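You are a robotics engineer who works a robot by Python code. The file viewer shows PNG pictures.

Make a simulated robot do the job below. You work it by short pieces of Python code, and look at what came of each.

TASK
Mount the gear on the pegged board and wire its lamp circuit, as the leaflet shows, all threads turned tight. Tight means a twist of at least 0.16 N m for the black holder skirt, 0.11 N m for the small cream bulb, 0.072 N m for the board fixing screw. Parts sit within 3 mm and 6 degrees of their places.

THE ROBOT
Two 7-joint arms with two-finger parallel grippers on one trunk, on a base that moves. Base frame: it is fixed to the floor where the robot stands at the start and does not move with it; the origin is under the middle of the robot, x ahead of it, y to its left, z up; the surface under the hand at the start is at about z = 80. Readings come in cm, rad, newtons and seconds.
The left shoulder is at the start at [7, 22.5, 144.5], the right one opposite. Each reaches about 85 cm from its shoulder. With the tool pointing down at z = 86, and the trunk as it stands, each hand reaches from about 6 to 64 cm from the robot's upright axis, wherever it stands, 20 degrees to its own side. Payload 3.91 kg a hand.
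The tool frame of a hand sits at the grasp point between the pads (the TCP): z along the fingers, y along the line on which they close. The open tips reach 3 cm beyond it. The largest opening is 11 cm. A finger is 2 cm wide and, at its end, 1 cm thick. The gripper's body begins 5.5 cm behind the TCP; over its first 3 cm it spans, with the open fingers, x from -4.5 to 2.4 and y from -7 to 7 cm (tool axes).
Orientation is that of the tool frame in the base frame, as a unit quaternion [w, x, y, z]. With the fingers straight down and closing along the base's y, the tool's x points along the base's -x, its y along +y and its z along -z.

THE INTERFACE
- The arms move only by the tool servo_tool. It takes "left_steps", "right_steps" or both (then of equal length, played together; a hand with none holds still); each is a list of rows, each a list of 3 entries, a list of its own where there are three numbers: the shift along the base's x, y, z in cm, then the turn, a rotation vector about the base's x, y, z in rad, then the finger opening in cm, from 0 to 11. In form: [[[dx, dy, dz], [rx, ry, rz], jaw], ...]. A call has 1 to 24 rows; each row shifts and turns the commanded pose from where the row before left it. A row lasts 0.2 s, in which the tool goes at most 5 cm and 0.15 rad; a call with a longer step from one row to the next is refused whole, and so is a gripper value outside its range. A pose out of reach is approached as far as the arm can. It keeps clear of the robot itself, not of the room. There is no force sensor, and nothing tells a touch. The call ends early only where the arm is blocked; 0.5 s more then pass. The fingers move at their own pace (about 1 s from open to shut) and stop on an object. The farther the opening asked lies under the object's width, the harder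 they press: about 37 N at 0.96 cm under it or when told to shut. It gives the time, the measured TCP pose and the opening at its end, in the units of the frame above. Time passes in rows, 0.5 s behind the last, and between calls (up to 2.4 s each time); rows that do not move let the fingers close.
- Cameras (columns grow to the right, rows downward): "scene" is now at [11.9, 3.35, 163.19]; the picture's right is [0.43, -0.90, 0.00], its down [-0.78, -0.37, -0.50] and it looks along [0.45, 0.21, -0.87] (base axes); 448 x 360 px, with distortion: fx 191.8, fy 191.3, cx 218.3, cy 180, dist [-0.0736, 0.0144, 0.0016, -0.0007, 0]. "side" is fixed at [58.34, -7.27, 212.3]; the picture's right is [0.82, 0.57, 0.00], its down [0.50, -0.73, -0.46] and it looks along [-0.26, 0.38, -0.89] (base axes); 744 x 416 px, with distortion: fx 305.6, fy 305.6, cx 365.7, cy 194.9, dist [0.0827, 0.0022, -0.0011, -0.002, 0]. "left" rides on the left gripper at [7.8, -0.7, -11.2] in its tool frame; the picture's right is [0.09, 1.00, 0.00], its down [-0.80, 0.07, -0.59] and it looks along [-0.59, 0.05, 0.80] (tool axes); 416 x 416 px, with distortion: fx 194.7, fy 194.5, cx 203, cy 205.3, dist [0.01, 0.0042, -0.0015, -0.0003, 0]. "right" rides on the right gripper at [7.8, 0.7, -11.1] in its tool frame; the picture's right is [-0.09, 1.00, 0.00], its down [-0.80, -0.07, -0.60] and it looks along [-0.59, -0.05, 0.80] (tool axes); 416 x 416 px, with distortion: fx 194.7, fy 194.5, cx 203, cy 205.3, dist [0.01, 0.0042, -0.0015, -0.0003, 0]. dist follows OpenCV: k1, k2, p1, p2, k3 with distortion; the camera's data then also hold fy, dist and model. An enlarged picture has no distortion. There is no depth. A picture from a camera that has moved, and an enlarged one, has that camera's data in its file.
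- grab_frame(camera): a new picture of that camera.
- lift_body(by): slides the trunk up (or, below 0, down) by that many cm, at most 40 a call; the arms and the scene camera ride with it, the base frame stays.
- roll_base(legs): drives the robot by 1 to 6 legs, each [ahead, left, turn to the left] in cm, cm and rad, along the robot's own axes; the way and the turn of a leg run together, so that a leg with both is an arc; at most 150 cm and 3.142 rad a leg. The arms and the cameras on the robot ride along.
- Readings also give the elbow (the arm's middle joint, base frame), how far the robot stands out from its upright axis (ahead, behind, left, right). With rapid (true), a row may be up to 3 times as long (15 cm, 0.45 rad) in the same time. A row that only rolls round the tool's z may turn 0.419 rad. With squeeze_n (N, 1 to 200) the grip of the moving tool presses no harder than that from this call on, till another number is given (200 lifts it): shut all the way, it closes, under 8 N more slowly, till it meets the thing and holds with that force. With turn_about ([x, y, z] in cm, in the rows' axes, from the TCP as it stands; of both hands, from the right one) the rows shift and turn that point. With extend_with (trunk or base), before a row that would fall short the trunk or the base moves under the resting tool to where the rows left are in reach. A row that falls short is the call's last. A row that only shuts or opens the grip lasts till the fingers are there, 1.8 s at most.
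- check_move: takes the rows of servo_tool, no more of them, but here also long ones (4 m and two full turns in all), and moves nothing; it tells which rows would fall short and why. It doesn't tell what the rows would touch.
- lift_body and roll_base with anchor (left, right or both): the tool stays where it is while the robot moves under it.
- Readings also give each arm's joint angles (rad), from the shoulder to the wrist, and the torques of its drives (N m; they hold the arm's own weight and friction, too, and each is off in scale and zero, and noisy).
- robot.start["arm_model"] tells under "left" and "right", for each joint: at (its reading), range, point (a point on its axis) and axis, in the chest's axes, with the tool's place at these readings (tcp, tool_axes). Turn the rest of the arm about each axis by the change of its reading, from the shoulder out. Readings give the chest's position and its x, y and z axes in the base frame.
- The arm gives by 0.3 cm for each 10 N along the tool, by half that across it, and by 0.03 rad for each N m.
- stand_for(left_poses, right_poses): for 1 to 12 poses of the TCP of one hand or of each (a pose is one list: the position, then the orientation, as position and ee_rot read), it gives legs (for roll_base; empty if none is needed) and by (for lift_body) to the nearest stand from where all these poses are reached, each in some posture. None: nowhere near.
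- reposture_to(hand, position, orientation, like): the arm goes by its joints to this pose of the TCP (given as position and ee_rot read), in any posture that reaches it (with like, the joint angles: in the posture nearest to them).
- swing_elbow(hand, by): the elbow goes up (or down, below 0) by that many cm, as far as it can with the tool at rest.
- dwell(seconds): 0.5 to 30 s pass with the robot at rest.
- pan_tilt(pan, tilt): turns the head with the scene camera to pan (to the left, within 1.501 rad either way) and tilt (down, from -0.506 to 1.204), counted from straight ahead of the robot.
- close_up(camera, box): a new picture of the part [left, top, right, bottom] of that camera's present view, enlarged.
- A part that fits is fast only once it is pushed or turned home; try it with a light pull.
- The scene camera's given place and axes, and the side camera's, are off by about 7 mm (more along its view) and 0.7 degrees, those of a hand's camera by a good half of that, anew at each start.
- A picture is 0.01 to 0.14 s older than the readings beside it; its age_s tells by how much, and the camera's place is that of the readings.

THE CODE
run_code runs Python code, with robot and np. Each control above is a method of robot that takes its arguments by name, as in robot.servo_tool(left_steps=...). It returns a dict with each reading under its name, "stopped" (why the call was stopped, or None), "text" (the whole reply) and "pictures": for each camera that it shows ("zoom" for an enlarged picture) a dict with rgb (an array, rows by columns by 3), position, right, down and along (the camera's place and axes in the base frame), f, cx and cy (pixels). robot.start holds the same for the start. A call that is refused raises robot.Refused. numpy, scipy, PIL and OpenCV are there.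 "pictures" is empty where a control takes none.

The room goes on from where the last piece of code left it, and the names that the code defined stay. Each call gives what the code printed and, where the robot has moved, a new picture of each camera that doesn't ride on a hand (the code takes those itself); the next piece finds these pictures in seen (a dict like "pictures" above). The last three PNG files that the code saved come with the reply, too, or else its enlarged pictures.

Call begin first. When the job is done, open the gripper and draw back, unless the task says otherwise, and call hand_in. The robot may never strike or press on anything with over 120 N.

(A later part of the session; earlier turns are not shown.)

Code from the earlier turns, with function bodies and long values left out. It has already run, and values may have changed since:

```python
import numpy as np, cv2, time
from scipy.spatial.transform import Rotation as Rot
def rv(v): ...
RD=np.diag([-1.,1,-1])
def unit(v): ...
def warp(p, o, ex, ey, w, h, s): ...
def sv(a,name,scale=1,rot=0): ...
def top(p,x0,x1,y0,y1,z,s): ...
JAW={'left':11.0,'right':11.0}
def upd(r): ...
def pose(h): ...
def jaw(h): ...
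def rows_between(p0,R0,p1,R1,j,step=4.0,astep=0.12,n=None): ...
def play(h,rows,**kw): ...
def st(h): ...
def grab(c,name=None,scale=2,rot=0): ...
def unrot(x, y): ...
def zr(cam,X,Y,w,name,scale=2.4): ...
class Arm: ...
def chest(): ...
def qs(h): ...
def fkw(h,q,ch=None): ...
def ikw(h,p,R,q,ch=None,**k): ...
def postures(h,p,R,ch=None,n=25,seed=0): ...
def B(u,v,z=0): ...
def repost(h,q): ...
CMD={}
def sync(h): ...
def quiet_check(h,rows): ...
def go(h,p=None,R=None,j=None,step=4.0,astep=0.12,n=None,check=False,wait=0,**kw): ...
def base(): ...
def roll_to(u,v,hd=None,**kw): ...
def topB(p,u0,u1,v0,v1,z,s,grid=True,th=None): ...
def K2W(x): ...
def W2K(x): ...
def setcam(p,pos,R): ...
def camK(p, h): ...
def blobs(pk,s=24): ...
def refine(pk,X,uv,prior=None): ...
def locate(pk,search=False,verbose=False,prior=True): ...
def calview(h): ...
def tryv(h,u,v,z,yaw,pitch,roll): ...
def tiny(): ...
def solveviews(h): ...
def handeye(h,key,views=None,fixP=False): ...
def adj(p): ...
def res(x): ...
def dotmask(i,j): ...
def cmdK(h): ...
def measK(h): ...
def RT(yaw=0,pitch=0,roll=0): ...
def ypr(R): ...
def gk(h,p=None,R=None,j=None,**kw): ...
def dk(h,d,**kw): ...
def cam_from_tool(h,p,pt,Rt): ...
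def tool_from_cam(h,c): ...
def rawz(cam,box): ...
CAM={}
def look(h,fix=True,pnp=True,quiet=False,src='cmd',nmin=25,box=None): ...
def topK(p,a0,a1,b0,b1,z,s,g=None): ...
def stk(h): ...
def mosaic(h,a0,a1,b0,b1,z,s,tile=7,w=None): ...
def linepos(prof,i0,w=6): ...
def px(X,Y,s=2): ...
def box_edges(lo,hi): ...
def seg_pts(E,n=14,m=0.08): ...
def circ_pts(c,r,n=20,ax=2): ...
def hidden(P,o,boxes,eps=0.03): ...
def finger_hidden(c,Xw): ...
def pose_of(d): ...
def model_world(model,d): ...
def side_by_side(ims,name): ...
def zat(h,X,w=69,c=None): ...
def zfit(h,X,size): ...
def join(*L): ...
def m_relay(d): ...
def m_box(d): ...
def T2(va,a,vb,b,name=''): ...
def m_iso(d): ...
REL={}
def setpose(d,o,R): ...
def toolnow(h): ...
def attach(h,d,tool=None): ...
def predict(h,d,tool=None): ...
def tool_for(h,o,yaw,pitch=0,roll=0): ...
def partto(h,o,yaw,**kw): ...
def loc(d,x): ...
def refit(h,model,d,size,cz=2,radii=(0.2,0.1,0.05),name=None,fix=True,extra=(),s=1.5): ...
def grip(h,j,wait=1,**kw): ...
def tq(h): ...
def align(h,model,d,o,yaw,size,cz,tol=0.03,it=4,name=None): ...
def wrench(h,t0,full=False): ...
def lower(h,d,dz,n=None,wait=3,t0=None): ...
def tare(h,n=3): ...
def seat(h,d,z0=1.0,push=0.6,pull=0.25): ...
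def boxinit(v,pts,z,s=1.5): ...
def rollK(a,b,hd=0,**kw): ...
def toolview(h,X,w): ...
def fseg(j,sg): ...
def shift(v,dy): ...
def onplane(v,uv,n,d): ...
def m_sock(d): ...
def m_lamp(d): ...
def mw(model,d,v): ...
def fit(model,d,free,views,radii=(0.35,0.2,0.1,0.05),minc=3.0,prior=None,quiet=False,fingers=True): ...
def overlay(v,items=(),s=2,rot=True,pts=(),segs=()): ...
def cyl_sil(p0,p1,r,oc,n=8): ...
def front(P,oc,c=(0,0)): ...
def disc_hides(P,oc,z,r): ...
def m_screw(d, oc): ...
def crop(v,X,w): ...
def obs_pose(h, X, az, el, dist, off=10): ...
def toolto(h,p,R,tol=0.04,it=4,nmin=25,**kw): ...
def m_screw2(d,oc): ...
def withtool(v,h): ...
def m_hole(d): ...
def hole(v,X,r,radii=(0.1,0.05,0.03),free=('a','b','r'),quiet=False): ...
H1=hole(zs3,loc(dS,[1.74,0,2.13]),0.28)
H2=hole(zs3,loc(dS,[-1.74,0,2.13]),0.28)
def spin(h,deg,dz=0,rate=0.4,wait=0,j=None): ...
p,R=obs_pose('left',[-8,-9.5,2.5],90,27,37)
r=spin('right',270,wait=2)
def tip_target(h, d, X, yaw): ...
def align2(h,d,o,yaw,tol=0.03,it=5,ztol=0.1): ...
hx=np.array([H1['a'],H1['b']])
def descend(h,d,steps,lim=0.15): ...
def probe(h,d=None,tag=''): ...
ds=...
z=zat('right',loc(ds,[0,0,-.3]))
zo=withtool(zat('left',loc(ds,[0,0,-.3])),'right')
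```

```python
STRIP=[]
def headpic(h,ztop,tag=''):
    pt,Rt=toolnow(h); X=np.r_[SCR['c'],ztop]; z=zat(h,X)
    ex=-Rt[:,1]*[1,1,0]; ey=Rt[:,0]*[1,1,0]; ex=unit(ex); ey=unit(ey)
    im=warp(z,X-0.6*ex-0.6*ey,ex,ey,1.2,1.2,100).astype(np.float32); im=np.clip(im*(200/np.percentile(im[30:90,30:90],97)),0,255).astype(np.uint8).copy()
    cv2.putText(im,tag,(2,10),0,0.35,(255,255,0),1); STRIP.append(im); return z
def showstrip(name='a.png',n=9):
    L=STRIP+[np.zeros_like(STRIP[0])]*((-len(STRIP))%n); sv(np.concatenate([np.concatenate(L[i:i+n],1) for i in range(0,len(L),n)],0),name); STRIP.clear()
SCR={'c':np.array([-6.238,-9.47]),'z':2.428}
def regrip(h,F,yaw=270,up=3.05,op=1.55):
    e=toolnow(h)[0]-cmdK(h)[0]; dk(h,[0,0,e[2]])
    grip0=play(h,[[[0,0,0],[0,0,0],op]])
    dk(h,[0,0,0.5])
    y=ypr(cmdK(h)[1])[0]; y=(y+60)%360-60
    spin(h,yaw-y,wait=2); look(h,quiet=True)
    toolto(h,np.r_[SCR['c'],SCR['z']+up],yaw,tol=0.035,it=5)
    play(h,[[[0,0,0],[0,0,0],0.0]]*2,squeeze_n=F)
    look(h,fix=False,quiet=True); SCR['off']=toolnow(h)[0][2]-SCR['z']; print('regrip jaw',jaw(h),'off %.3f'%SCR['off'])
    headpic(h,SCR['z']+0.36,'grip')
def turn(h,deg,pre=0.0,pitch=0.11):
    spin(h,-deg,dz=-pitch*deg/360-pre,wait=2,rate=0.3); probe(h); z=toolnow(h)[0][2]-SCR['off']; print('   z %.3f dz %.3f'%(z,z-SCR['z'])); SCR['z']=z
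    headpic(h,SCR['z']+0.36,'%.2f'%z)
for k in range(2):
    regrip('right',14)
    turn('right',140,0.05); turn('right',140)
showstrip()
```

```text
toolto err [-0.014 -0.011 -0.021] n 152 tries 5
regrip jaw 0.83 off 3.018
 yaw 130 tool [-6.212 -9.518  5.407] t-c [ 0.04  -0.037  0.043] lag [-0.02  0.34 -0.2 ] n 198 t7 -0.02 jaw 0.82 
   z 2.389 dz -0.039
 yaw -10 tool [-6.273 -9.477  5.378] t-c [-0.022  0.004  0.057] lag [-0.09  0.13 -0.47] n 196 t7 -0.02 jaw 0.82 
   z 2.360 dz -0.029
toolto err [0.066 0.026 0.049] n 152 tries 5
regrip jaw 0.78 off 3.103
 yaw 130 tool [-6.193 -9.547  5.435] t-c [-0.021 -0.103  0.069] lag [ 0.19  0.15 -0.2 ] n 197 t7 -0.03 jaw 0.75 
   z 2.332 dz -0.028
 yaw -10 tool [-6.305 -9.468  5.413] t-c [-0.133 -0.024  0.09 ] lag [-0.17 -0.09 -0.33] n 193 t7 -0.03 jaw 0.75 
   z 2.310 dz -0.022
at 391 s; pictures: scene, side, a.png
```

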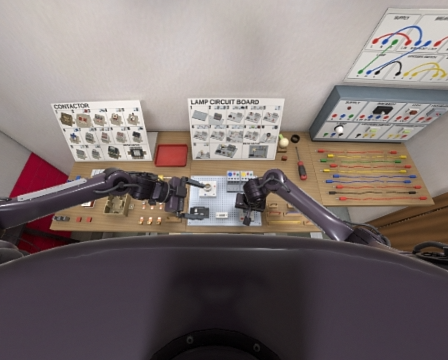

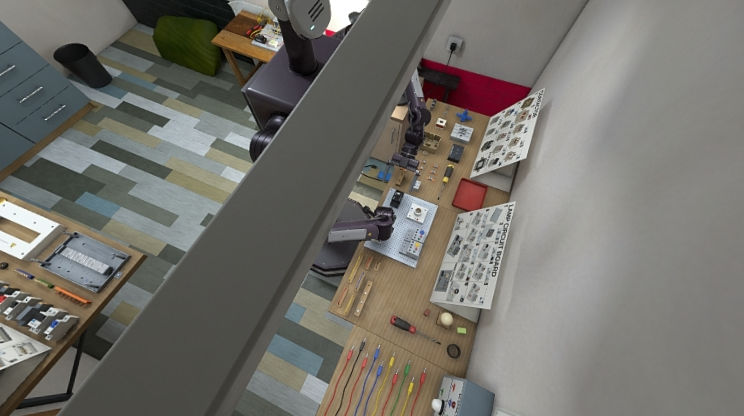

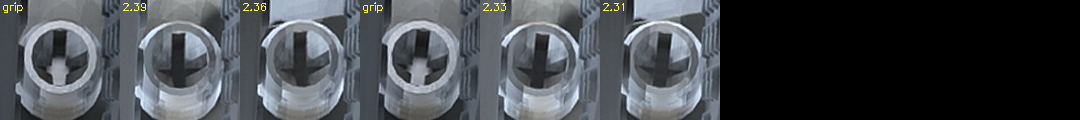

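```python
SCR['c']=np.array([-6.245,-9.485])
for k in range(3):
    regrip('right',14)
    turn('right',135,0.04,0.08); turn('right',135,0,0.08)
showstrip()
```

```text
toolto err [-0.019 -0.035 -0.012] n 149 tries 4
regrip jaw 0.81 off 3.022
 yaw 135 tool [-6.243 -9.494  5.301] t-c [0.021 0.026 0.023] lag [ 0.15 -0.04 -0.02] n 211 t7 0.01 jaw 0.81 
   z 2.279 dz -0.031
 yaw -0 tool [-6.243 -9.488  5.283] t-c [0.021 0.032 0.035] lag [-0.11 -0.17 -0.23] n 173 t7 -0.01 jaw 0.82 
   z 2.261 dz -0.018
toolto err [ 0.003 -0.008  0.038] n 152 tries 5
regrip jaw 0.78 off 3.035
 yaw 135 tool [-6.242 -9.49   5.26 ] t-c [ 0.001  0.004 -0.019] lag [ 0.07  0.19 -0.1 ] n 212 t7 -0.07 jaw 0.78 
   z 2.225 dz -0.036
 yaw 0 tool [-6.24  -9.494  5.232] t-c [ 0.002 -0.    -0.016] lag [-0.02 -0.23 -0.33] n 175 t7 -0.01 jaw 0.79 
   z 2.197 dz -0.028
toolto err [0.007 0.027 0.011] n 151 tries 5
regrip jaw 0.8 off 3.053
 yaw 135 tool [-6.246 -9.481  5.279] t-c [-0.008 -0.023  0.091] lag [ 0.06 -0.16 -0.07] n 205 t7 -0.01 jaw 0.75 
   z 2.226 dz 0.029
 yaw -0 tool [-6.199 -9.494  5.279] t-c [ 0.039 -0.036  0.121] lag [ 0.27  0.12 -0.17] n 172 t7 0.06 jaw 0.76 
   z 2.226 dz 0.000
at 434 s; pictures: scene, side, a.png
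```

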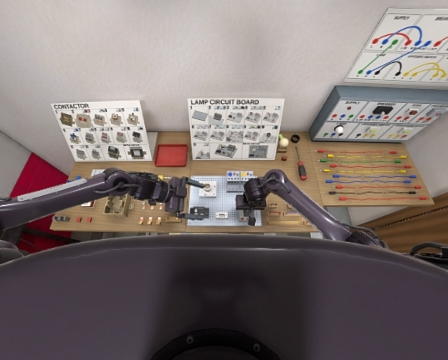

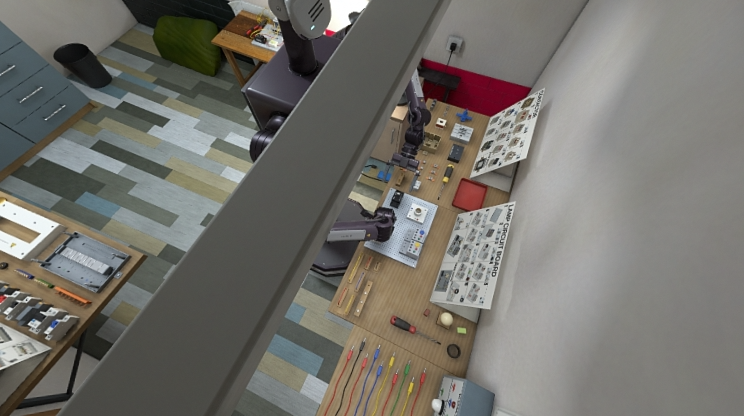

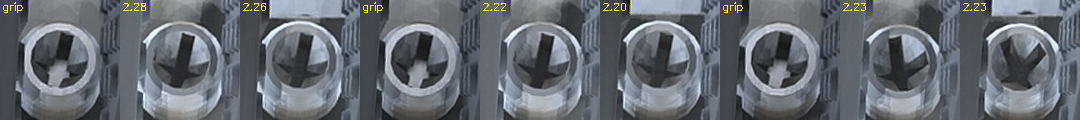

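```python
def t7avg(h,n=16):
    t=[]
    for i in range(n): upd(robot.dwell(seconds=0.5)); t.append(tq(h))
    t=np.array(t); print('t7 %.3f +- %.3f'%(t[:,6].mean(),t[:,6].std()/np.sqrt(n)),'sd %.3f'%t[:,6].std(),t.mean(0)); return t[:,6].mean()
tl=t7avg('right'); probe('right')
play('right',[[[0,0,0],[0,0,0],1.55]]); tf=t7avg('right'); probe('right')
dk('right',[0,0,2.5],wait=2); look('right'); look('left',quiet=True)
X=np.r_[SCR['c'],2.3]; z=zat('right',X); zo=zat('left',X)
d=dict(ds); d.update(a=X[0],b=X[1],z=2.15,pitch=0,roll=0,show=0.01)
def m_head(d,oc):
    A=circ_pts([0,0,d['hh']],d['rt'],28); Bc=circ_pts([0,0,0],d['rh'],36); C=circ_pts([0,0,d['hm']],d['rh'],36); Sh=cyl_sil([0,0,0],[0,0,d['hm']],d['rh'],oc,4)
    P,T=join(A,Bc,C,Sh)
    return P,T,[],np.r_[np.ones(28,bool),front(Bc[0],oc),~front(C[0],oc)&~disc_hides(C[0],oc,d['hh'],d['rt']),np.ones(8,bool)]
d=fit(m_head,d,['a','b','z'],[z,zo],radii=(0.08,0.05,0.03),fingers=False)
side_by_side([overlay(crop(zo,X,80),[],6),overlay(crop(zo,X,80),[(m_head,d)],6),overlay(crop(z,X,160),[(m_head,d)],3)],'a.png')
```

```text
t7 0.002 +- 0.006 sd 0.026 [ 8.534  1.298  2.652  4.331 -0.081 -0.304  0.002]
 yaw -0 tool [-6.197 -9.498  5.272] t-c [ 0.041 -0.04   0.115] lag [ 0.3   0.14 -0.24] n 173 t7 -0.02 jaw 0.75 
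t7 -0.027 +- 0.006 sd 0.023 [ 9.126 -0.759  2.521  5.619 -0.046  0.226 -0.027]
 yaw -0 tool [-6.283 -9.53   5.192] t-c [-0.045 -0.072  0.035] lag [0.04 0.16 0.02] n 173 t7 -0.06 jaw 1.56 
right pnp n 226 rms 0.14 tool [-6.265 -9.532  7.625] [0.015 0.494 0.216] d [-0.028 -0.074 -0.033] [0.003 0.004 0.001]
fit {'a': -6.243, 'b': -9.486, 'z': 2.174} n 111/136 med 0.009 in 0.97
at 452 s; pictures: scene, side, a.png
```

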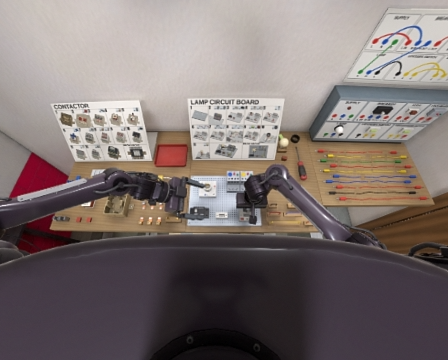

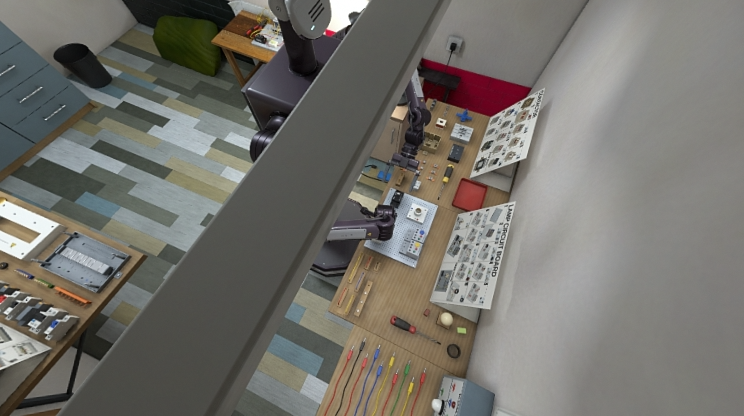

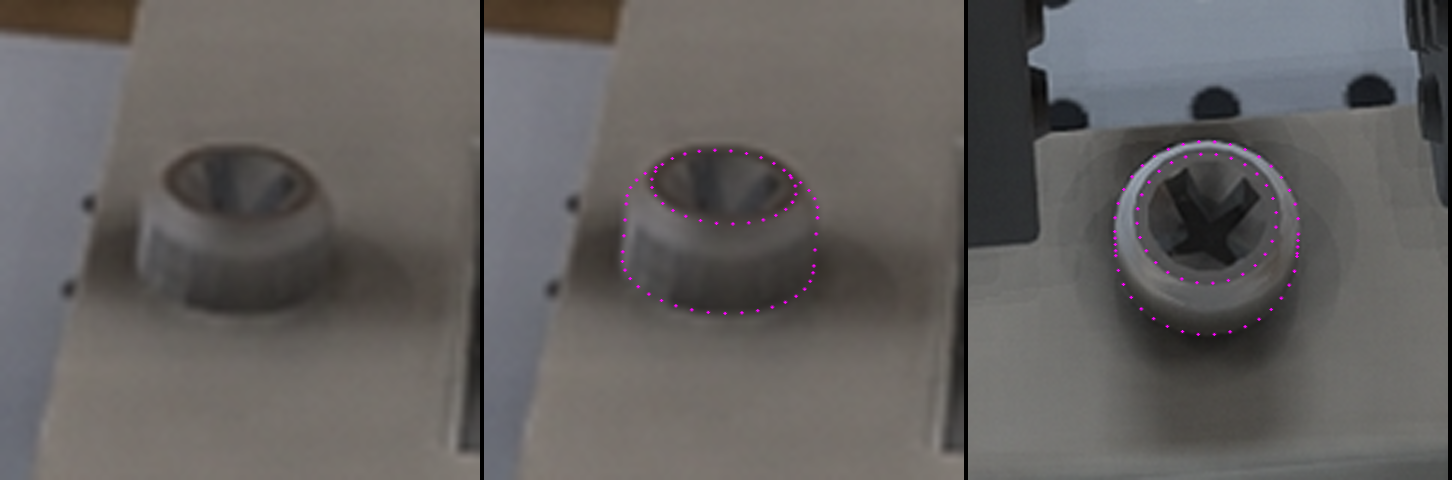

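```python
SCR['z']=2.15
def regrip2(h,F,yaw,up=3.06,op=1.55,tol=0.035):
    toolto(h,np.r_[SCR['c'],SCR['z']+up+1.0],yaw,tol=0.2,j=op)
    toolto(h,np.r_[SCR['c'],SCR['z']+up],yaw,tol=tol,it=6)
    base7=t7avg(h,10)
    play(h,[[[0,0,0],[0,0,0],0.0]]*2,squeeze_n=F)
    look(h,fix=False,quiet=True); SCR['off']=toolnow(h)[0][2]-SCR['z']; print('regrip jaw',jaw(h),'off %.3f'%SCR['off'])
    headpic(h,SCR['z']+0.36,'grip'); return base7
spin('right',90,wait=1); look('right',quiet=True)
b7=regrip2('right',200,90)
for i in range(8):
    spin('right',-5); t=[tq('right')[6]]
    for k in range(4): upd(robot.dwell(seconds=0.5)); t.append(tq('right')[6])
    print(i,np.round(np.array(t)-b7,2),'mean %.3f'%(np.mean(t)-b7)); look('right',fix=False,quiet=True); headpic('right',SCR['z']+0.36,str(i))
    if np.mean(t)-b7>0.16: break
probe('right'); showstrip()
```

```text
toolto err [0.012 0.039 0.007] n 129 tries 1
toolto err [-0.019 -0.004 -0.001] n 115 tries 1
t7 -0.018 +- 0.004 sd 0.014 [11.104  0.641  4.169  4.607 -0.039 -0.136 -0.018]
regrip jaw 0.79 off 3.059
0 [0.07 0.01 0.01 0.05 0.02] mean 0.030
1 [ 0.09  0.05 -0.    0.02  0.02] mean 0.034
2 [ 0.05  0.02 -0.01  0.02  0.03] mean 0.020
3 [ 0.13 -0.07  0.06 -0.06  0.11] mean 0.032
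4 [ 0.07 -0.02  0.05  0.13 -0.  ] mean 0.044
5 [-0.02 -0.03  0.01 -0.   -0.02] mean -0.014
6 [ 0.05  0.05 -0.03 -0.05 -0.01] mean 0.000
7 [-0.01 -0.03  0.02  0.04 -0.02] mean -0.002
 yaw 50 tool [-6.223 -9.454  5.25 ] t-c [0.041 0.035 0.041] lag [ 0.25  0.26 -0.07] n 120 t7 -0.04 jaw 0.72
at 483 s; pictures: scene, side, a.png
```

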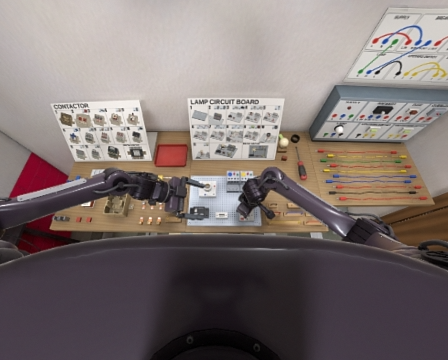

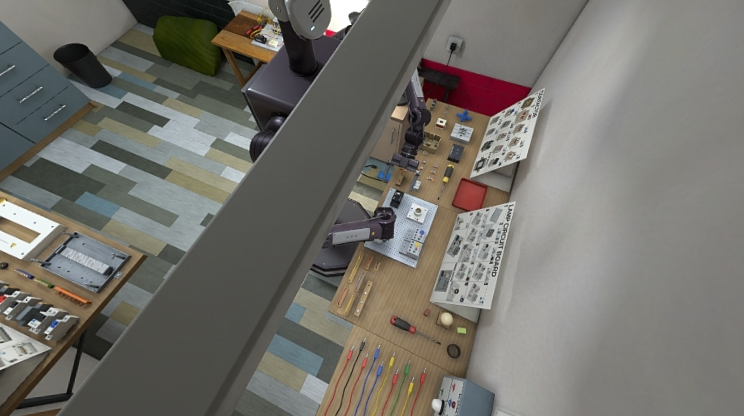

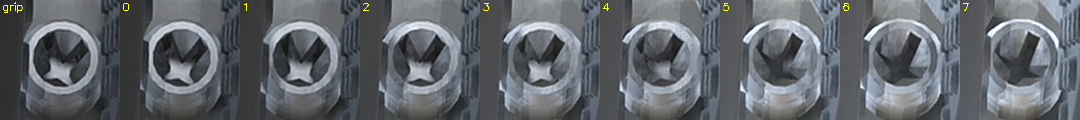

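```python
def release_up(h,op=1.6,dz=4):
    e=toolnow(h)[0]-cmdK(h)[0]; dk(h,[0,0,e[2]]); play(h,[[[0,0,0],[0,0,0],op]]); dk(h,[0,0,dz],step=1.5)
release_up('right')
def pick_screw(X):
    h='right'
    gk(h,[cmdK(h)[0][0],cmdK(h)[0][1],10],None); gk(h,[X[0],X[1],9],0,2.0,check=True); gk(h,[X[0],X[1],6.0],0,wait=3); c=look(h)
    if c['n']==0: sync(h); c=look(h,pnp=False)
    d=dict(ds); d.update(a=X[0],b=X[1],z=1.46,yaw=0,pitch=0,roll=0,show=0.9)
    z=zat(h,loc(d,[0,0,0])); d=fithead(d,z)
    for i in range(3):
        gk(h,[d['a'],d['b'],4.41],0,1.6,step=1,wait=2); look(h,pnp=False); z=zat(h,loc(d,[0,0,0])); d=fithead(d,z)
        pt,Rt=toolnow(h); rel=Rt.T@(pose_of(d)[0]-pt); print('rel',rel,'meas',measK(h)[0])
        if abs(rel[1])<0.05 and abs(rel[0])<0.06: break
    return d,z
def fithead(d,z,model=m_screw,free=('a','b'),span=0.25):
    best=None
    for da in (0,-span,span):
        for db in (0,-span,span):
            e=dict(d); e['a']+=da; e['b']+=db
            try: e=fit(model,e,list(free),[z],radii=(0.15,0.08,0.04),fingers=False,quiet=True)
            except Exception as ex: continue
            if best is None or e['in']>best['in']: best=e
            if best['in']>0.93: break
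        if best is not None and best['in']>0.93: break
    print('head',np.round([best['a'],best['b'],best['z']],3),'in %.2f'%best['in']); return best
d2,z=pick_screw(np.array([-2.97,-34.2]))
look('left',quiet=True); zo=zat('left',loc(d2,[0,0,0]))
side_by_side([overlay(crop(zo,loc(d2,[0,0,0]),120),[(m_screw,d2)],4),overlay(crop(z,loc(d2,[0,0,0]),240),[(m_screw,d2)],2)],'a.png')
```

```text
right no pnp
head [ -3.017 -34.455   1.46 ] in 0.96
head [ -3.22  -34.419   1.46 ] in 1.00
rel [0.203 0.036 2.95 ] meas [ -2.975 -34.568   4.397]
head [ -3.15  -34.161   1.46 ] in 0.93
rel [-0.07   0.258  2.95 ] meas [ -3.118 -34.572   4.467]
head [ -3.072 -34.098   1.46 ] in 0.97
rel [-0.078  0.063  2.95 ] meas [ -3.202 -34.261   4.557]
at 493 s; pictures: scene, side, a.png
```

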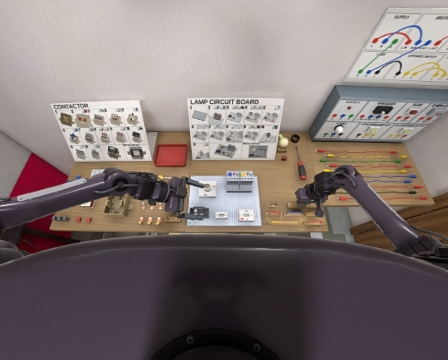

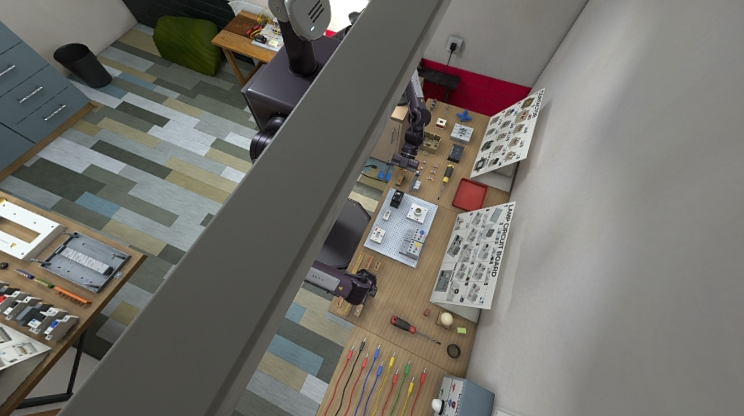

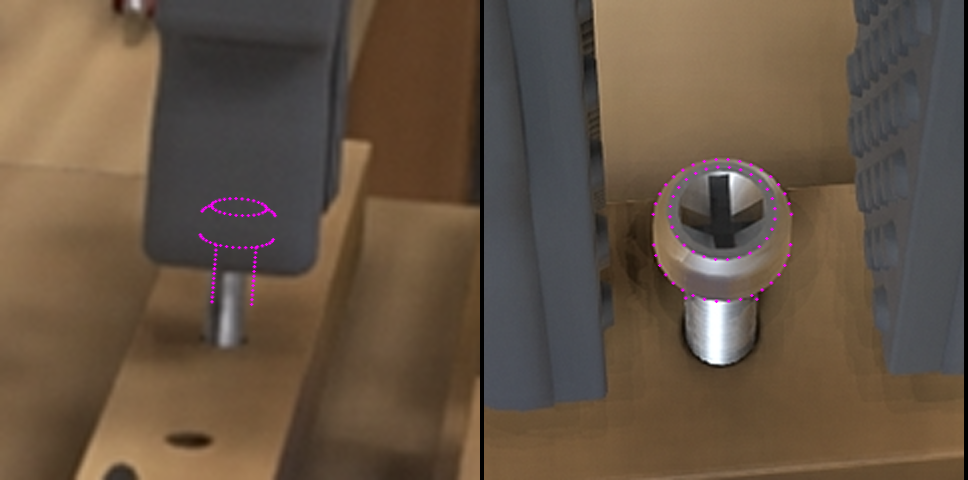

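```python
def carry_screw(hx,zc=9.6,yaw=270):
    h='right'
    grip(h,0,2,squeeze_n=30)
    dk(h,[0,0,2.0],step=0.4); dk(h,[0,0,4],wait=1)
    REL[h]=(np.array([0,0,2.95]),RD.T)
    gk(h,[hx[0],hx[1],zc+1],0,wait=1); look(h,quiet=True)
    spin(h,yaw,wait=1); gk(h,[hx[0],hx[1],zc],None,wait=2); look(h); look('left')
    return fit_screw_inhand()
def fit_screw_inhand():
    h='right'; d=predict(h,ds); z=zat(h,loc(d,[0,0,-1])); zo=withtool(zat('left',loc(d,[0,0,-1.5])),h)
    d=fit(m_screw2,d,['a','b','z','pitch','roll'],[z,zo],radii=(0.2,0.12,0.06,0.03)); attach(h,d); print('rel',REL[h][0])
    side_by_side([overlay(crop(zo,loc(d,[0,0,-1.2]),160),[(m_screw2,d)],2.5),overlay(crop(z,loc(d,[0,0,-1]),200),[(m_screw2,d)],2)],'a.png')
    return d
dk('right',[0.13,0.06,-0.1],wait=2)
hx=np.array([H2['a']-0.01,H2['b']-0.015])
d2=carry_screw(hx)
```

```text
right jaw 0.77
right pnp n 187 rms 0.21 tool [-9.72  -9.464  9.529] [-90.061   0.034  -0.339] d [ 0.008  0.009 -0.071] [-0.004  0.003  0.002]
left pnp n 249 rms 0.14 tool [-7.462 10.343 19.131] [-90.253 -53.128   0.216] d [ 0.007  0.097 -0.015] [-0.001 -0.     0.   ]
fit {'a': -9.749, 'b': -9.448, 'z': 6.592, 'pitch': 0.007, 'roll': -0.417} n 177/191 med 0.005 in 0.97
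rel [ 0.014 -0.012  2.937]
at 503 s; pictures: scene, side, a.png
```

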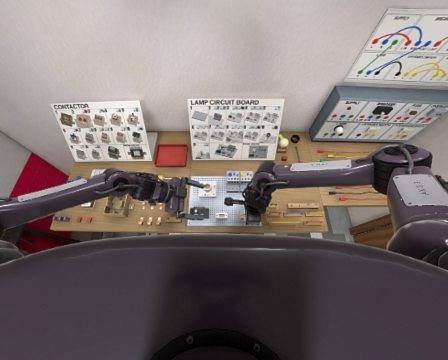

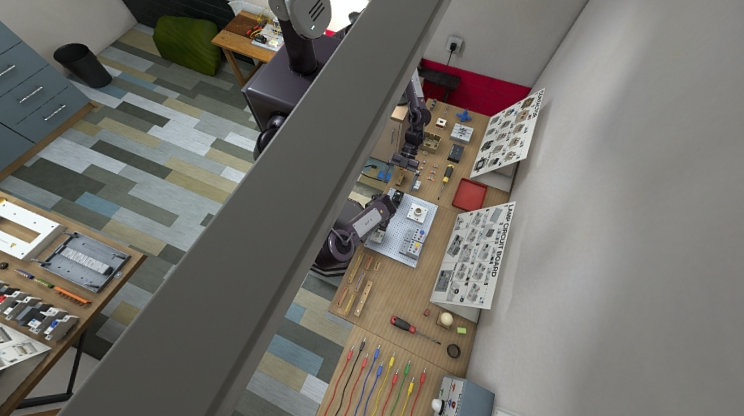

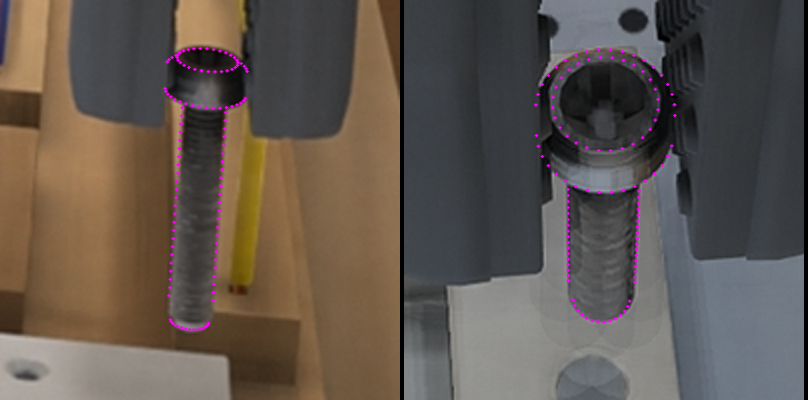

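```python
def start_screw(d,hx):
    h='right'; X=np.r_[hx,2.13]
    Hh=hole([zat(h,X),zat('left',X)],X,0.29,radii=(0.08,0.04,0.03),free=('a','b')); hx=np.array([Hh['a'],Hh['b']])
    d=align2(h,d,np.r_[hx,2.13+0.25+d['Ls']],d['yaw'],tol=0.035)
    tare(h,2)
    d=descend(h,d,[0.3,0.3,0.6,0.7,0.35,0.2,0.15,0.15,0.1],lim=0.13)
    if d['z']>2.62: print('NOT DOWN'); return d,False
    SCR['c']=np.array([d['a'],d['b']]); SCR['z']=d['z']; SCR['off']=toolnow(h)[0][2]-d['z']; headpic(h,d['z']+0.36,'start')
    turn(h,135,0.03,0.08); turn(h,135,0,0.08)
    return d,True
d2,ok=start_screw(d2,hx); showstrip()
```

```text
fit {'a': -9.726, 'b': -9.479} n 63/64 med 0.005 in 0.78
err [-0.005  0.032  0.004] [-0.01  0.01  0.06] n 174 tries 3
part [-9.707 -9.421  4.698] [-90.09  -0.01   0.04] tool-cmd [0.025 0.027 0.042] n 173 F [ 1.   0.5 -1.3]
part [-9.737 -9.431  4.363] [-90.07  -0.     0.03] tool-cmd [-0.005  0.017  0.007] n 170 F [-0.3 -1.1  1.9]
part [-9.759 -9.466  3.823] [-90.08  -0.03   0.03] tool-cmd [-0.027 -0.017  0.067] n 167 F [-0.  -0.7 -0.3]
part [-9.774 -9.434  3.096] [-90.07  -0.02   0.04] tool-cmd [-0.042  0.015  0.04 ] n 163 F [ 0.7  1.6 -0.9]
part [-9.745 -9.446  2.72 ] [-90.08  -0.05   0.05] tool-cmd [-0.013  0.005  0.014] n 163 F [ 0.4 -1.4  0.5]
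part [-9.738 -9.48   2.567] [-90.08  -0.13   0.07] tool-cmd [-0.008 -0.026  0.062] n 163 F [ 0.9 -2.   0.2]
part [-9.738 -9.48   2.566] [-90.06  -0.12   0.06] tool-cmd [-0.007 -0.026  0.21 ] n 163 F [ 0.2 -3.2  4.2]
resistance
 yaw 135 tool [-9.747 -9.47   5.457] t-c [-0.021 -0.007  0.224] lag [-0.21  0.01  0.12] n 251 t7 0.01 jaw 0.77 
   z 2.520 dz -0.046
 yaw -0 tool [-9.722 -9.479  5.431] t-c [ 0.004 -0.016  0.228] lag [-0.07  0.17  0.36] n 123 t7 -0.01 jaw 0.77 
   z 2.493 dz -0.027
at 518 s; pictures: scene, side, a.png
```

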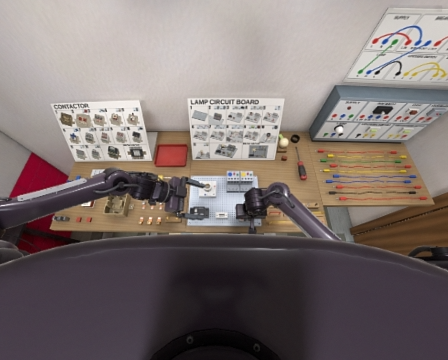

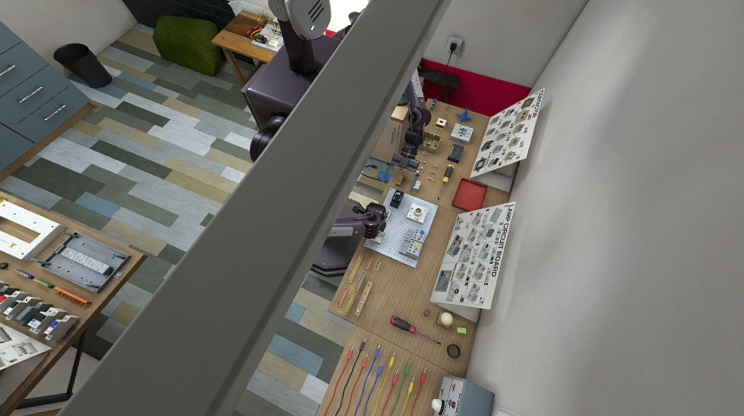

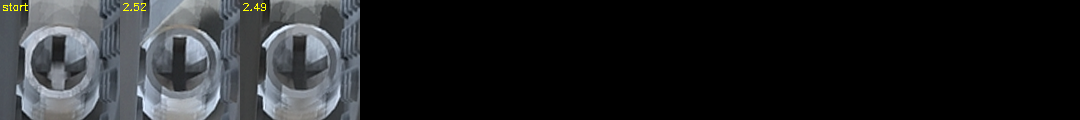

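```python
def strokes(n,F=14,up=3.03):
    for k in range(n):
        regrip('right',F,up=up)
        turn('right',135,0.04,0.08); turn('right',135,0,0.08)
SCR['c']=np.array([-9.737,-9.478])
import io, contextlib
def quietly(f,*a,keep=('z ',),**k):
    buf=io.StringIO()
    try:
        with contextlib.redirect_stdout(buf): r=f(*a,**k)
    except Exception:
        print(buf.getvalue()[-2500:]); raise
    for l in buf.getvalue().split('\n'):
        if any(s in l for s in ('no pnp','reject','off right','off left','STOP','TEXT')) or l.strip().startswith(keep): print(l)
    return r
quietly(strokes,5,keep=('z ','regrip')); showstrip(n=15)
```

```text
regrip jaw 0.8 off 3.049
   z 2.465 dz -0.028
   z 2.436 dz -0.028
regrip jaw 0.8 off 3.069
   z 2.400 dz -0.037
   z 2.372 dz -0.027
regrip jaw 0.79 off 3.055
   z 2.337 dz -0.036
   z 2.315 dz -0.022
regrip jaw 0.81 off 3.042
   z 2.290 dz -0.025
   z 2.263 dz -0.027
regrip jaw 0.8 off 3.023
   z 2.256 dz -0.006
   z 2.267 dz 0.011
at 583 s; pictures: scene, side, a.png
```

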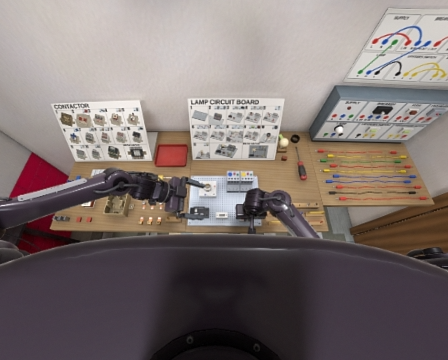

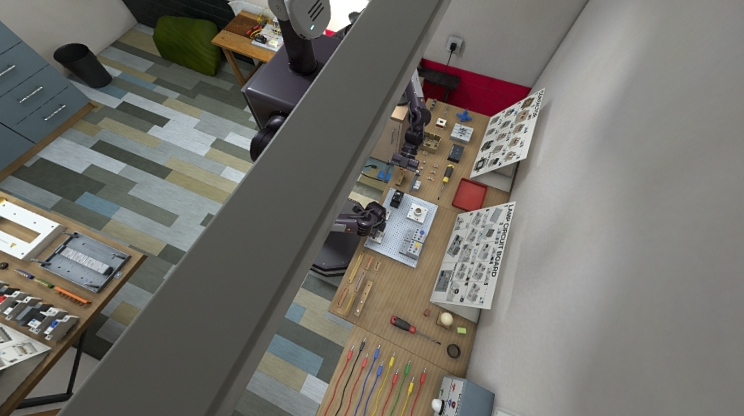

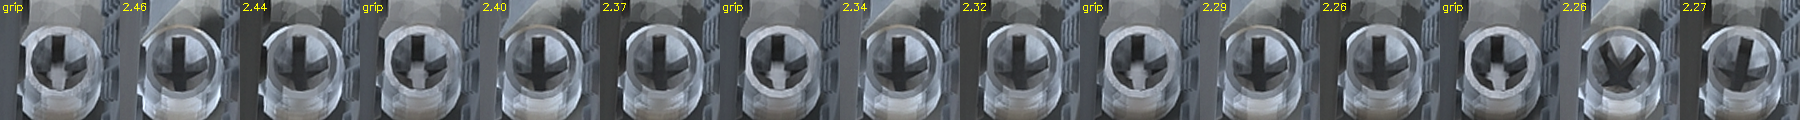

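```python
release_up('right',dz=3); spin('right',90,wait=2); look('right'); look('left')
def headcheck(cs,name='a.png',z0=2.17):
    ims=[]; out=[]
    for c_ in cs:
        X=np.r_[c_,z0+0.15]; z=zat('right',X); zo=zat('left',X)
        d=dict(ds); d.update(a=X[0],b=X[1],z=z0,pitch=0,roll=0)
        d=fit(m_head,d,['a','b','z'],[z,zo],radii=(0.1,0.05,0.03),fingers=False); out.append(d)
        ims+= [overlay(crop(zo,X,64),[],5),overlay(crop(z,X,128),[(m_head,d)],2.5)]
    side_by_side(ims,name); return out
hd=headcheck([(-6.243,-9.486),(-9.737,-9.478)])
```

```text
right pnp n 172 rms 0.19 tool [-9.821 -9.53   8.28 ] [90.146  0.469 -0.377] d [-0.083 -0.069 -0.01 ] [-0.003 -0.004  0.003]
left pnp n 250 rms 0.14 tool [-7.497 10.356 19.135] [-90.261 -53.129   0.236] d [-0.035  0.012  0.004] [-0. -0.  0.]
fit {'a': -6.24, 'b': -9.503, 'z': 2.179} n 122/136 med 0.008 in 0.89
fit {'a': -9.732, 'b': -9.499, 'z': 2.179} n 128/135 med 0.007 in 0.95
at 586 s; pictures: scene, side, a.png
```

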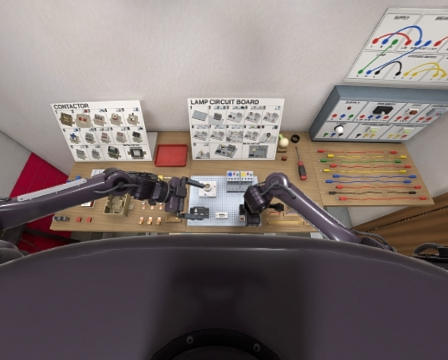

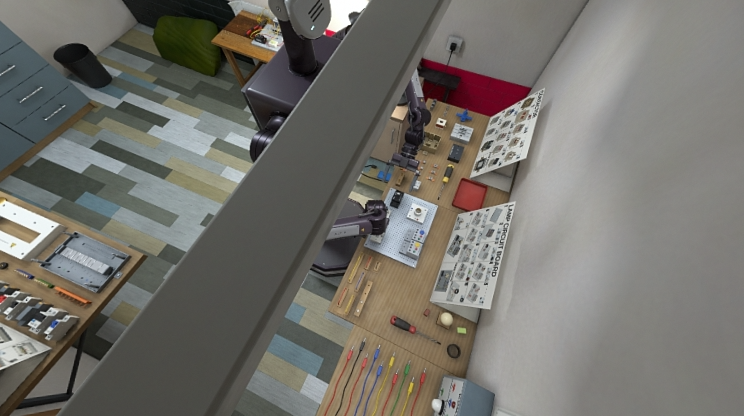

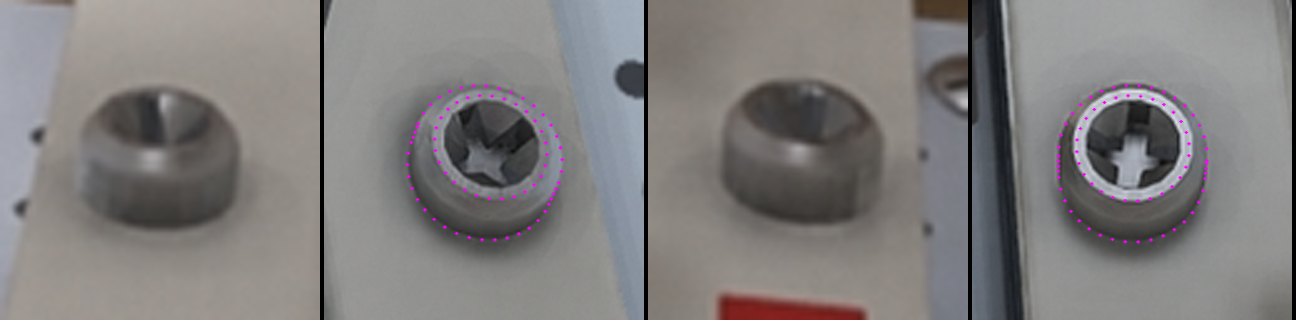

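```python
def pick_screw(X):
    h='right'
    gk(h,[cmdK(h)[0][0],cmdK(h)[0][1],11],None); gk(h,[X[0],X[1],10],0,2.0,check=True); gk(h,[X[0],X[1],6.0],0,wait=3); c=look(h)
    if c['n']==0: sync(h); c=look(h,pnp=False)
    look('left',quiet=True)
    d=dict(ds); d.update(a=X[0],b=X[1],z=1.46,yaw=0,pitch=0,roll=0,show=0.9)
    # the side camera gives the screw's true a; the own camera gives the rest relative to the hand
    zo=zat('left',loc(d,[0,0,0])); do=fit(m_screw,d,['a','z'],[zo],radii=(0.15,0.1,0.06),fingers=False,minc=2)
    z=zat(h,loc(d,[0,0,0])); d=fithead(d,z)
    sh=np.array([do['a']-d['a'],X[1]-d['b'],0]); print('hand offset',sh); p,R=cmdK(h); CMD[h]=(K2W(p+sh),CMD[h][1]); d['a']=do['a']; d['b']=X[1]
    for i in range(3):
        gk(h,[d['a'],d['b'],4.41],0,1.6,step=1,wait=2); look(h,pnp=False); z=zat(h,loc(d,[0,0,0])); e=fithead(d,z)
        pt,Rt=toolnow(h); rel=Rt.T@(pose_of(e)[0]-pt); print('rel',rel,'meas',measK(h)[0])
        if abs(rel[1])<0.06 and abs(rel[0])<0.07: break
        p,R=cmdK(h); CMD[h]=(K2W(p+[d['a']-e['a'],d['b']-e['b'],0]),CMD[h][1])
    zo=zat('left',loc(d,[0,0,0])); pt=np.array([d['a'],d['b'],4.41]); Rt=RT(0)
    segs=[(pt+Rt@a,pt+Rt@b) for a,b in [([1,1.6,3],[-1,1.6,3]),([1.03,1.8,2.8],[1.06,1.8,1.5]),([-1.03,1.8,2.8],[-1.06,1.8,1.5])]]
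    side_by_side([overlay(crop(zo,loc(d,[0,0,0]),100),[(m_screw,d)],4,segs=segs),overlay(crop(z,loc(e,[0,0,0]),200),[(m_screw,e)],2)],'a.png')
    return d
d3=pick_screw(np.array([-2.97,-37.8]))
```

```text
right no pnp
fit {'a': -3.005, 'z': 1.502} n 78/80 med 0.019 in 0.72
head [ -3.039 -37.53    1.46 ] in 0.95
hand offset [ 0.034 -0.27   0.   ]
head [ -3.092 -38.097   1.46 ] in 0.95
rel [ 0.087 -0.297  2.95 ] meas [ -3.009 -37.473   4.487]
head [ -2.926 -37.768   1.46 ] in 0.98
rel [-0.078  0.032  2.95 ] meas [ -3.155 -37.761   4.447]
head [ -3.025 -37.824   1.46 ] in 0.97
rel [ 0.021 -0.024  2.95 ] meas [ -2.97  -37.806   4.497]
at 594 s; pictures: scene, side, a.png
```

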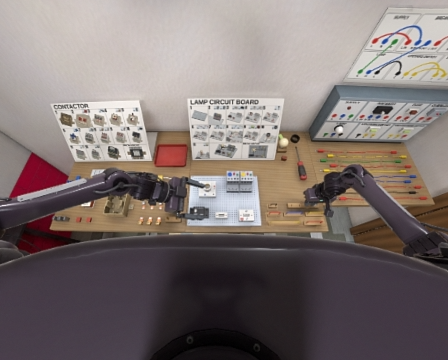

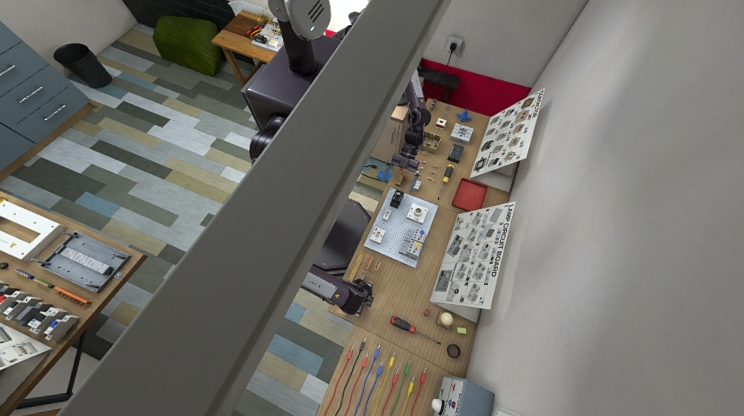

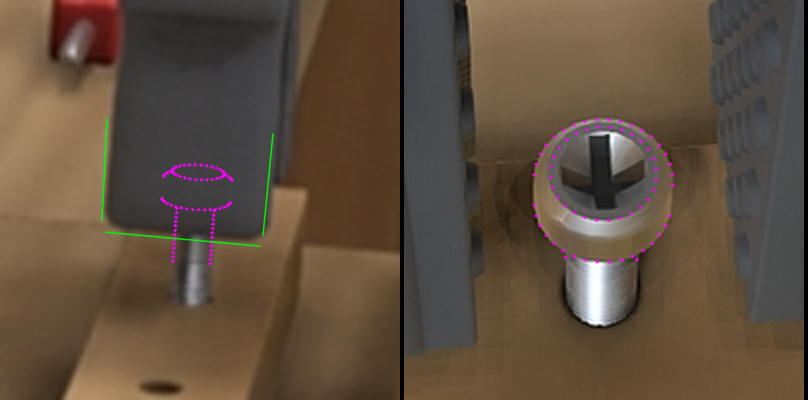

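```python
def carry_far(hx,obsX,zc=11.3):
    h='right'
    grip(h,0,2,squeeze_n=30)
    dk(h,[0,0,2.0],step=0.4); dk(h,[0,0,5],wait=0); gk(h,[-5,-14,15],0)
    REL[h]=(np.array([0,0,2.95]),RD.T)
    rollK(-34,19)
    p,R=obs_pose('left',obsX,90,27,37); gk('left',p,R,wait=1,check=True)
    gk(h,[hx[0],hx[1],15],0,wait=1,check=True); look(h,quiet=True)
    spin(h,270,wait=1); gk(h,[hx[0],hx[1],zc],None,wait=2); look(h); look('left')
    return fit_screw_inhand()
dk('right',[0,0,-0.06],wait=1)
hx=np.array([1.67,4.77])
d3=carry_far(hx,[0.5,5.5,2.5]); stk('right'); stk('left'); sv(CAM['left'],'b.png',1.5,180)
```

```text
right jaw 0.8
base K [-33.943  19.461] -0.29
right pnp n 220 rms 0.15 tool [ 1.575  4.707 11.312] [-90.265  -0.287   0.173] d [-0.095 -0.063  0.012] [-0.003 -0.002  0.   ]
left pnp n 327 rms 0.10 tool [ 1.101 25.386 19.136] [-90.327 -53.126   0.288] d [0.04  0.048 0.045] [-0.002 -0.003 -0.002]
fit {'a': 1.575, 'b': 4.673, 'z': 8.316, 'pitch': -0.185, 'roll': -0.524} n 169/194 med 0.009 in 0.91
rel [-0.019 -0.009  2.995]
right t 609.3 meas [ 1.423  4.763 11.287] [-90.222  -0.264   0.22 ] cmd [ 1.575  4.707 11.312] jaw 0.8 q [ 1.31  0.57 -2.16  1.76 -0.88 -0.35 -2.  ]
left t 609.3 meas [ 1.106 25.355 19.217] [-90.372 -53.143   0.241] cmd [ 1.101 25.386 19.136] jaw 10.96 q [ 0.67  0.99 -1.43  1.85 -0.52  0.18  0.53]
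at 609 s; pictures: scene, side, a.png, b.png
```

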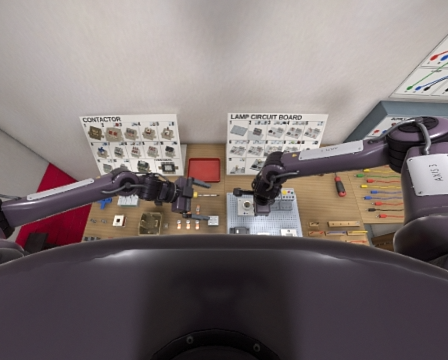

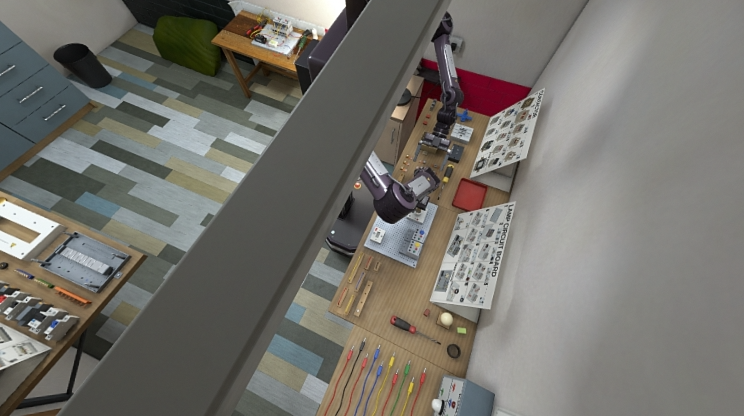

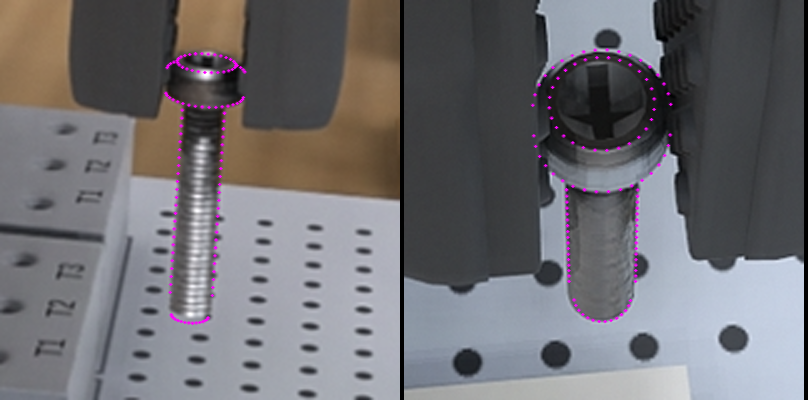

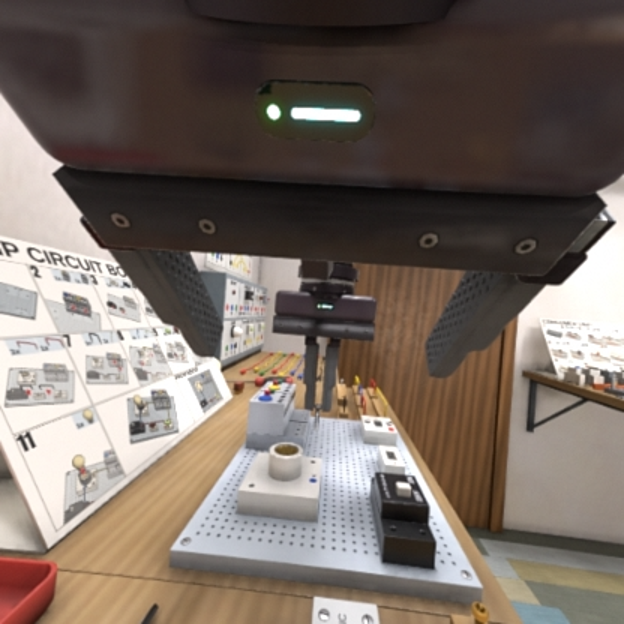

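```python
d3,ok=start_screw(d3,hx); showstrip()
```

```text
fit {'a': 1.674, 'b': 4.78} n 63/64 med 0.003 in 0.81
err [ 0.001  0.013 -0.039] [ 0.   -0.24 -0.18] n 204 tries 2
part [1.749 4.765 4.634] [-90.27  -0.25  -0.17] tool-cmd [ 0.073 -0.028  0.021] n 191 F [ 1.   1.  -1.4]
part [1.754 4.738 4.345] [-90.28  -0.26  -0.18] tool-cmd [ 0.079 -0.053  0.032] n 185 F [ 0.5 -0.5  0.4]
part [1.689 4.846 3.787] [-90.29  -0.28  -0.19] tool-cmd [0.015 0.055 0.074] n 175 F [ 0.2 -0.4 -0.3]
part [1.657 4.862 3.05 ] [-90.26  -0.25  -0.15] tool-cmd [-0.02   0.07   0.037] n 175 F [0.8 0.7 0.9]
part [1.711 4.805 2.693] [-90.26  -0.28  -0.15] tool-cmd [0.035 0.014 0.029] n 172 F [0.  0.8 1.9]
part [1.695 4.797 2.499] [-90.28  -0.28  -0.17] tool-cmd [0.02  0.006 0.036] n 174 F [-0.4 -2.1  1.6]
part [1.696 4.798 2.497] [-90.28  -0.33  -0.15] tool-cmd [0.019 0.01  0.183] n 174 F [-0.2 -1.8  4.1]
resistance
 yaw 135 tool [1.688 4.812 5.449] t-c [ 0.03  -0.018  0.201] lag [-0.31 -0.08 -0.24] n 217 t7 -0.01 jaw 0.8 
   z 2.454 dz -0.042
 yaw -0 tool [1.67  4.814 5.411] t-c [ 0.012 -0.015  0.193] lag [0.01 0.34 0.16] n 208 t7 0.04 jaw 0.8 
   z 2.416 dz -0.038
at 623 s; pictures: scene, side, a.png
```

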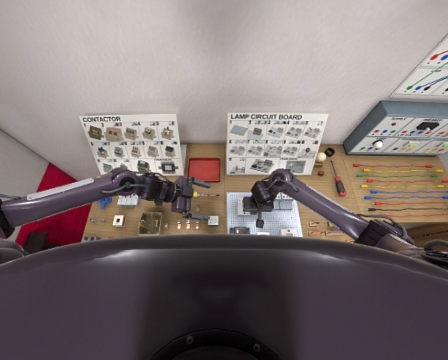

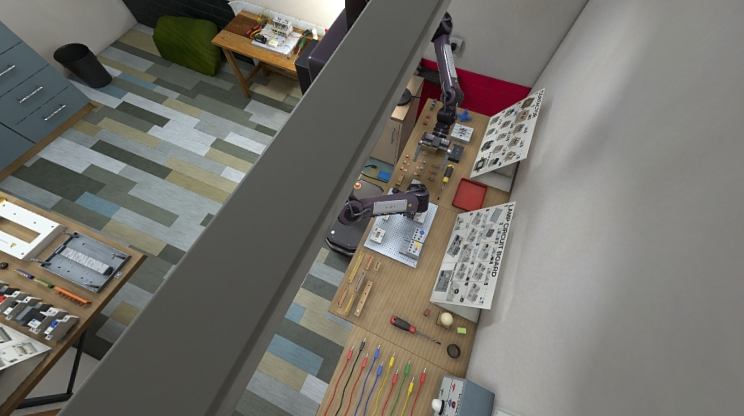

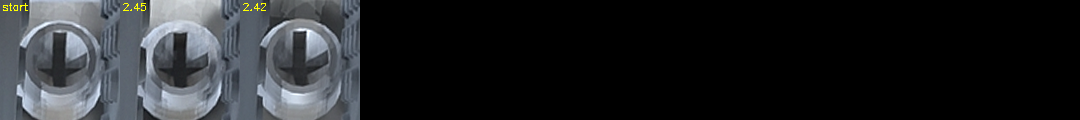

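```python
def regrip(h,F,yaw=270,up=3.05,op=1.35,lift=2.8):
    e=toolnow(h)[0]-cmdK(h)[0]; dk(h,[0,0,e[2]])
    play(h,[[[0,0,0],[0,0,0],op]])
    dk(h,[0,0,lift],step=1.5)
    y=ypr(cmdK(h)[1])[0]; y=(y+60)%360-60
    spin(h,yaw-y,wait=2); look(h,quiet=True)
    toolto(h,np.r_[SCR['c'],SCR['z']+up+lift],yaw,tol=0.06,it=3)
    toolto(h,np.r_[SCR['c'],SCR['z']+up],yaw,tol=0.04,it=5,step=1)
    play(h,[[[0,0,0],[0,0,0],0.0]]*2,squeeze_n=F)
    look(h,fix=False,quiet=True); SCR['off']=toolnow(h)[0][2]-SCR['z']; print('regrip jaw',jaw(h),'off %.3f'%SCR['off'])
    headpic(h,SCR['z']+0.36,'grip')
SCR['c']=np.array([1.685,4.795])
quietly(strokes,4,keep=('z ','regrip')); showstrip(n=12)
```

```text
regrip jaw 0.81 off 2.980
   z 2.388 dz -0.028
   z 2.358 dz -0.030
regrip jaw 0.79 off 3.055
   z 2.333 dz -0.025
   z 2.300 dz -0.033
regrip jaw 0.81 off 2.972
   z 2.279 dz -0.021
   z 2.246 dz -0.033
regrip jaw 0.77 off 2.963
   z 2.245 dz -0.001
   z 2.240 dz -0.005
at 679 s; pictures: scene, side, a.png
```

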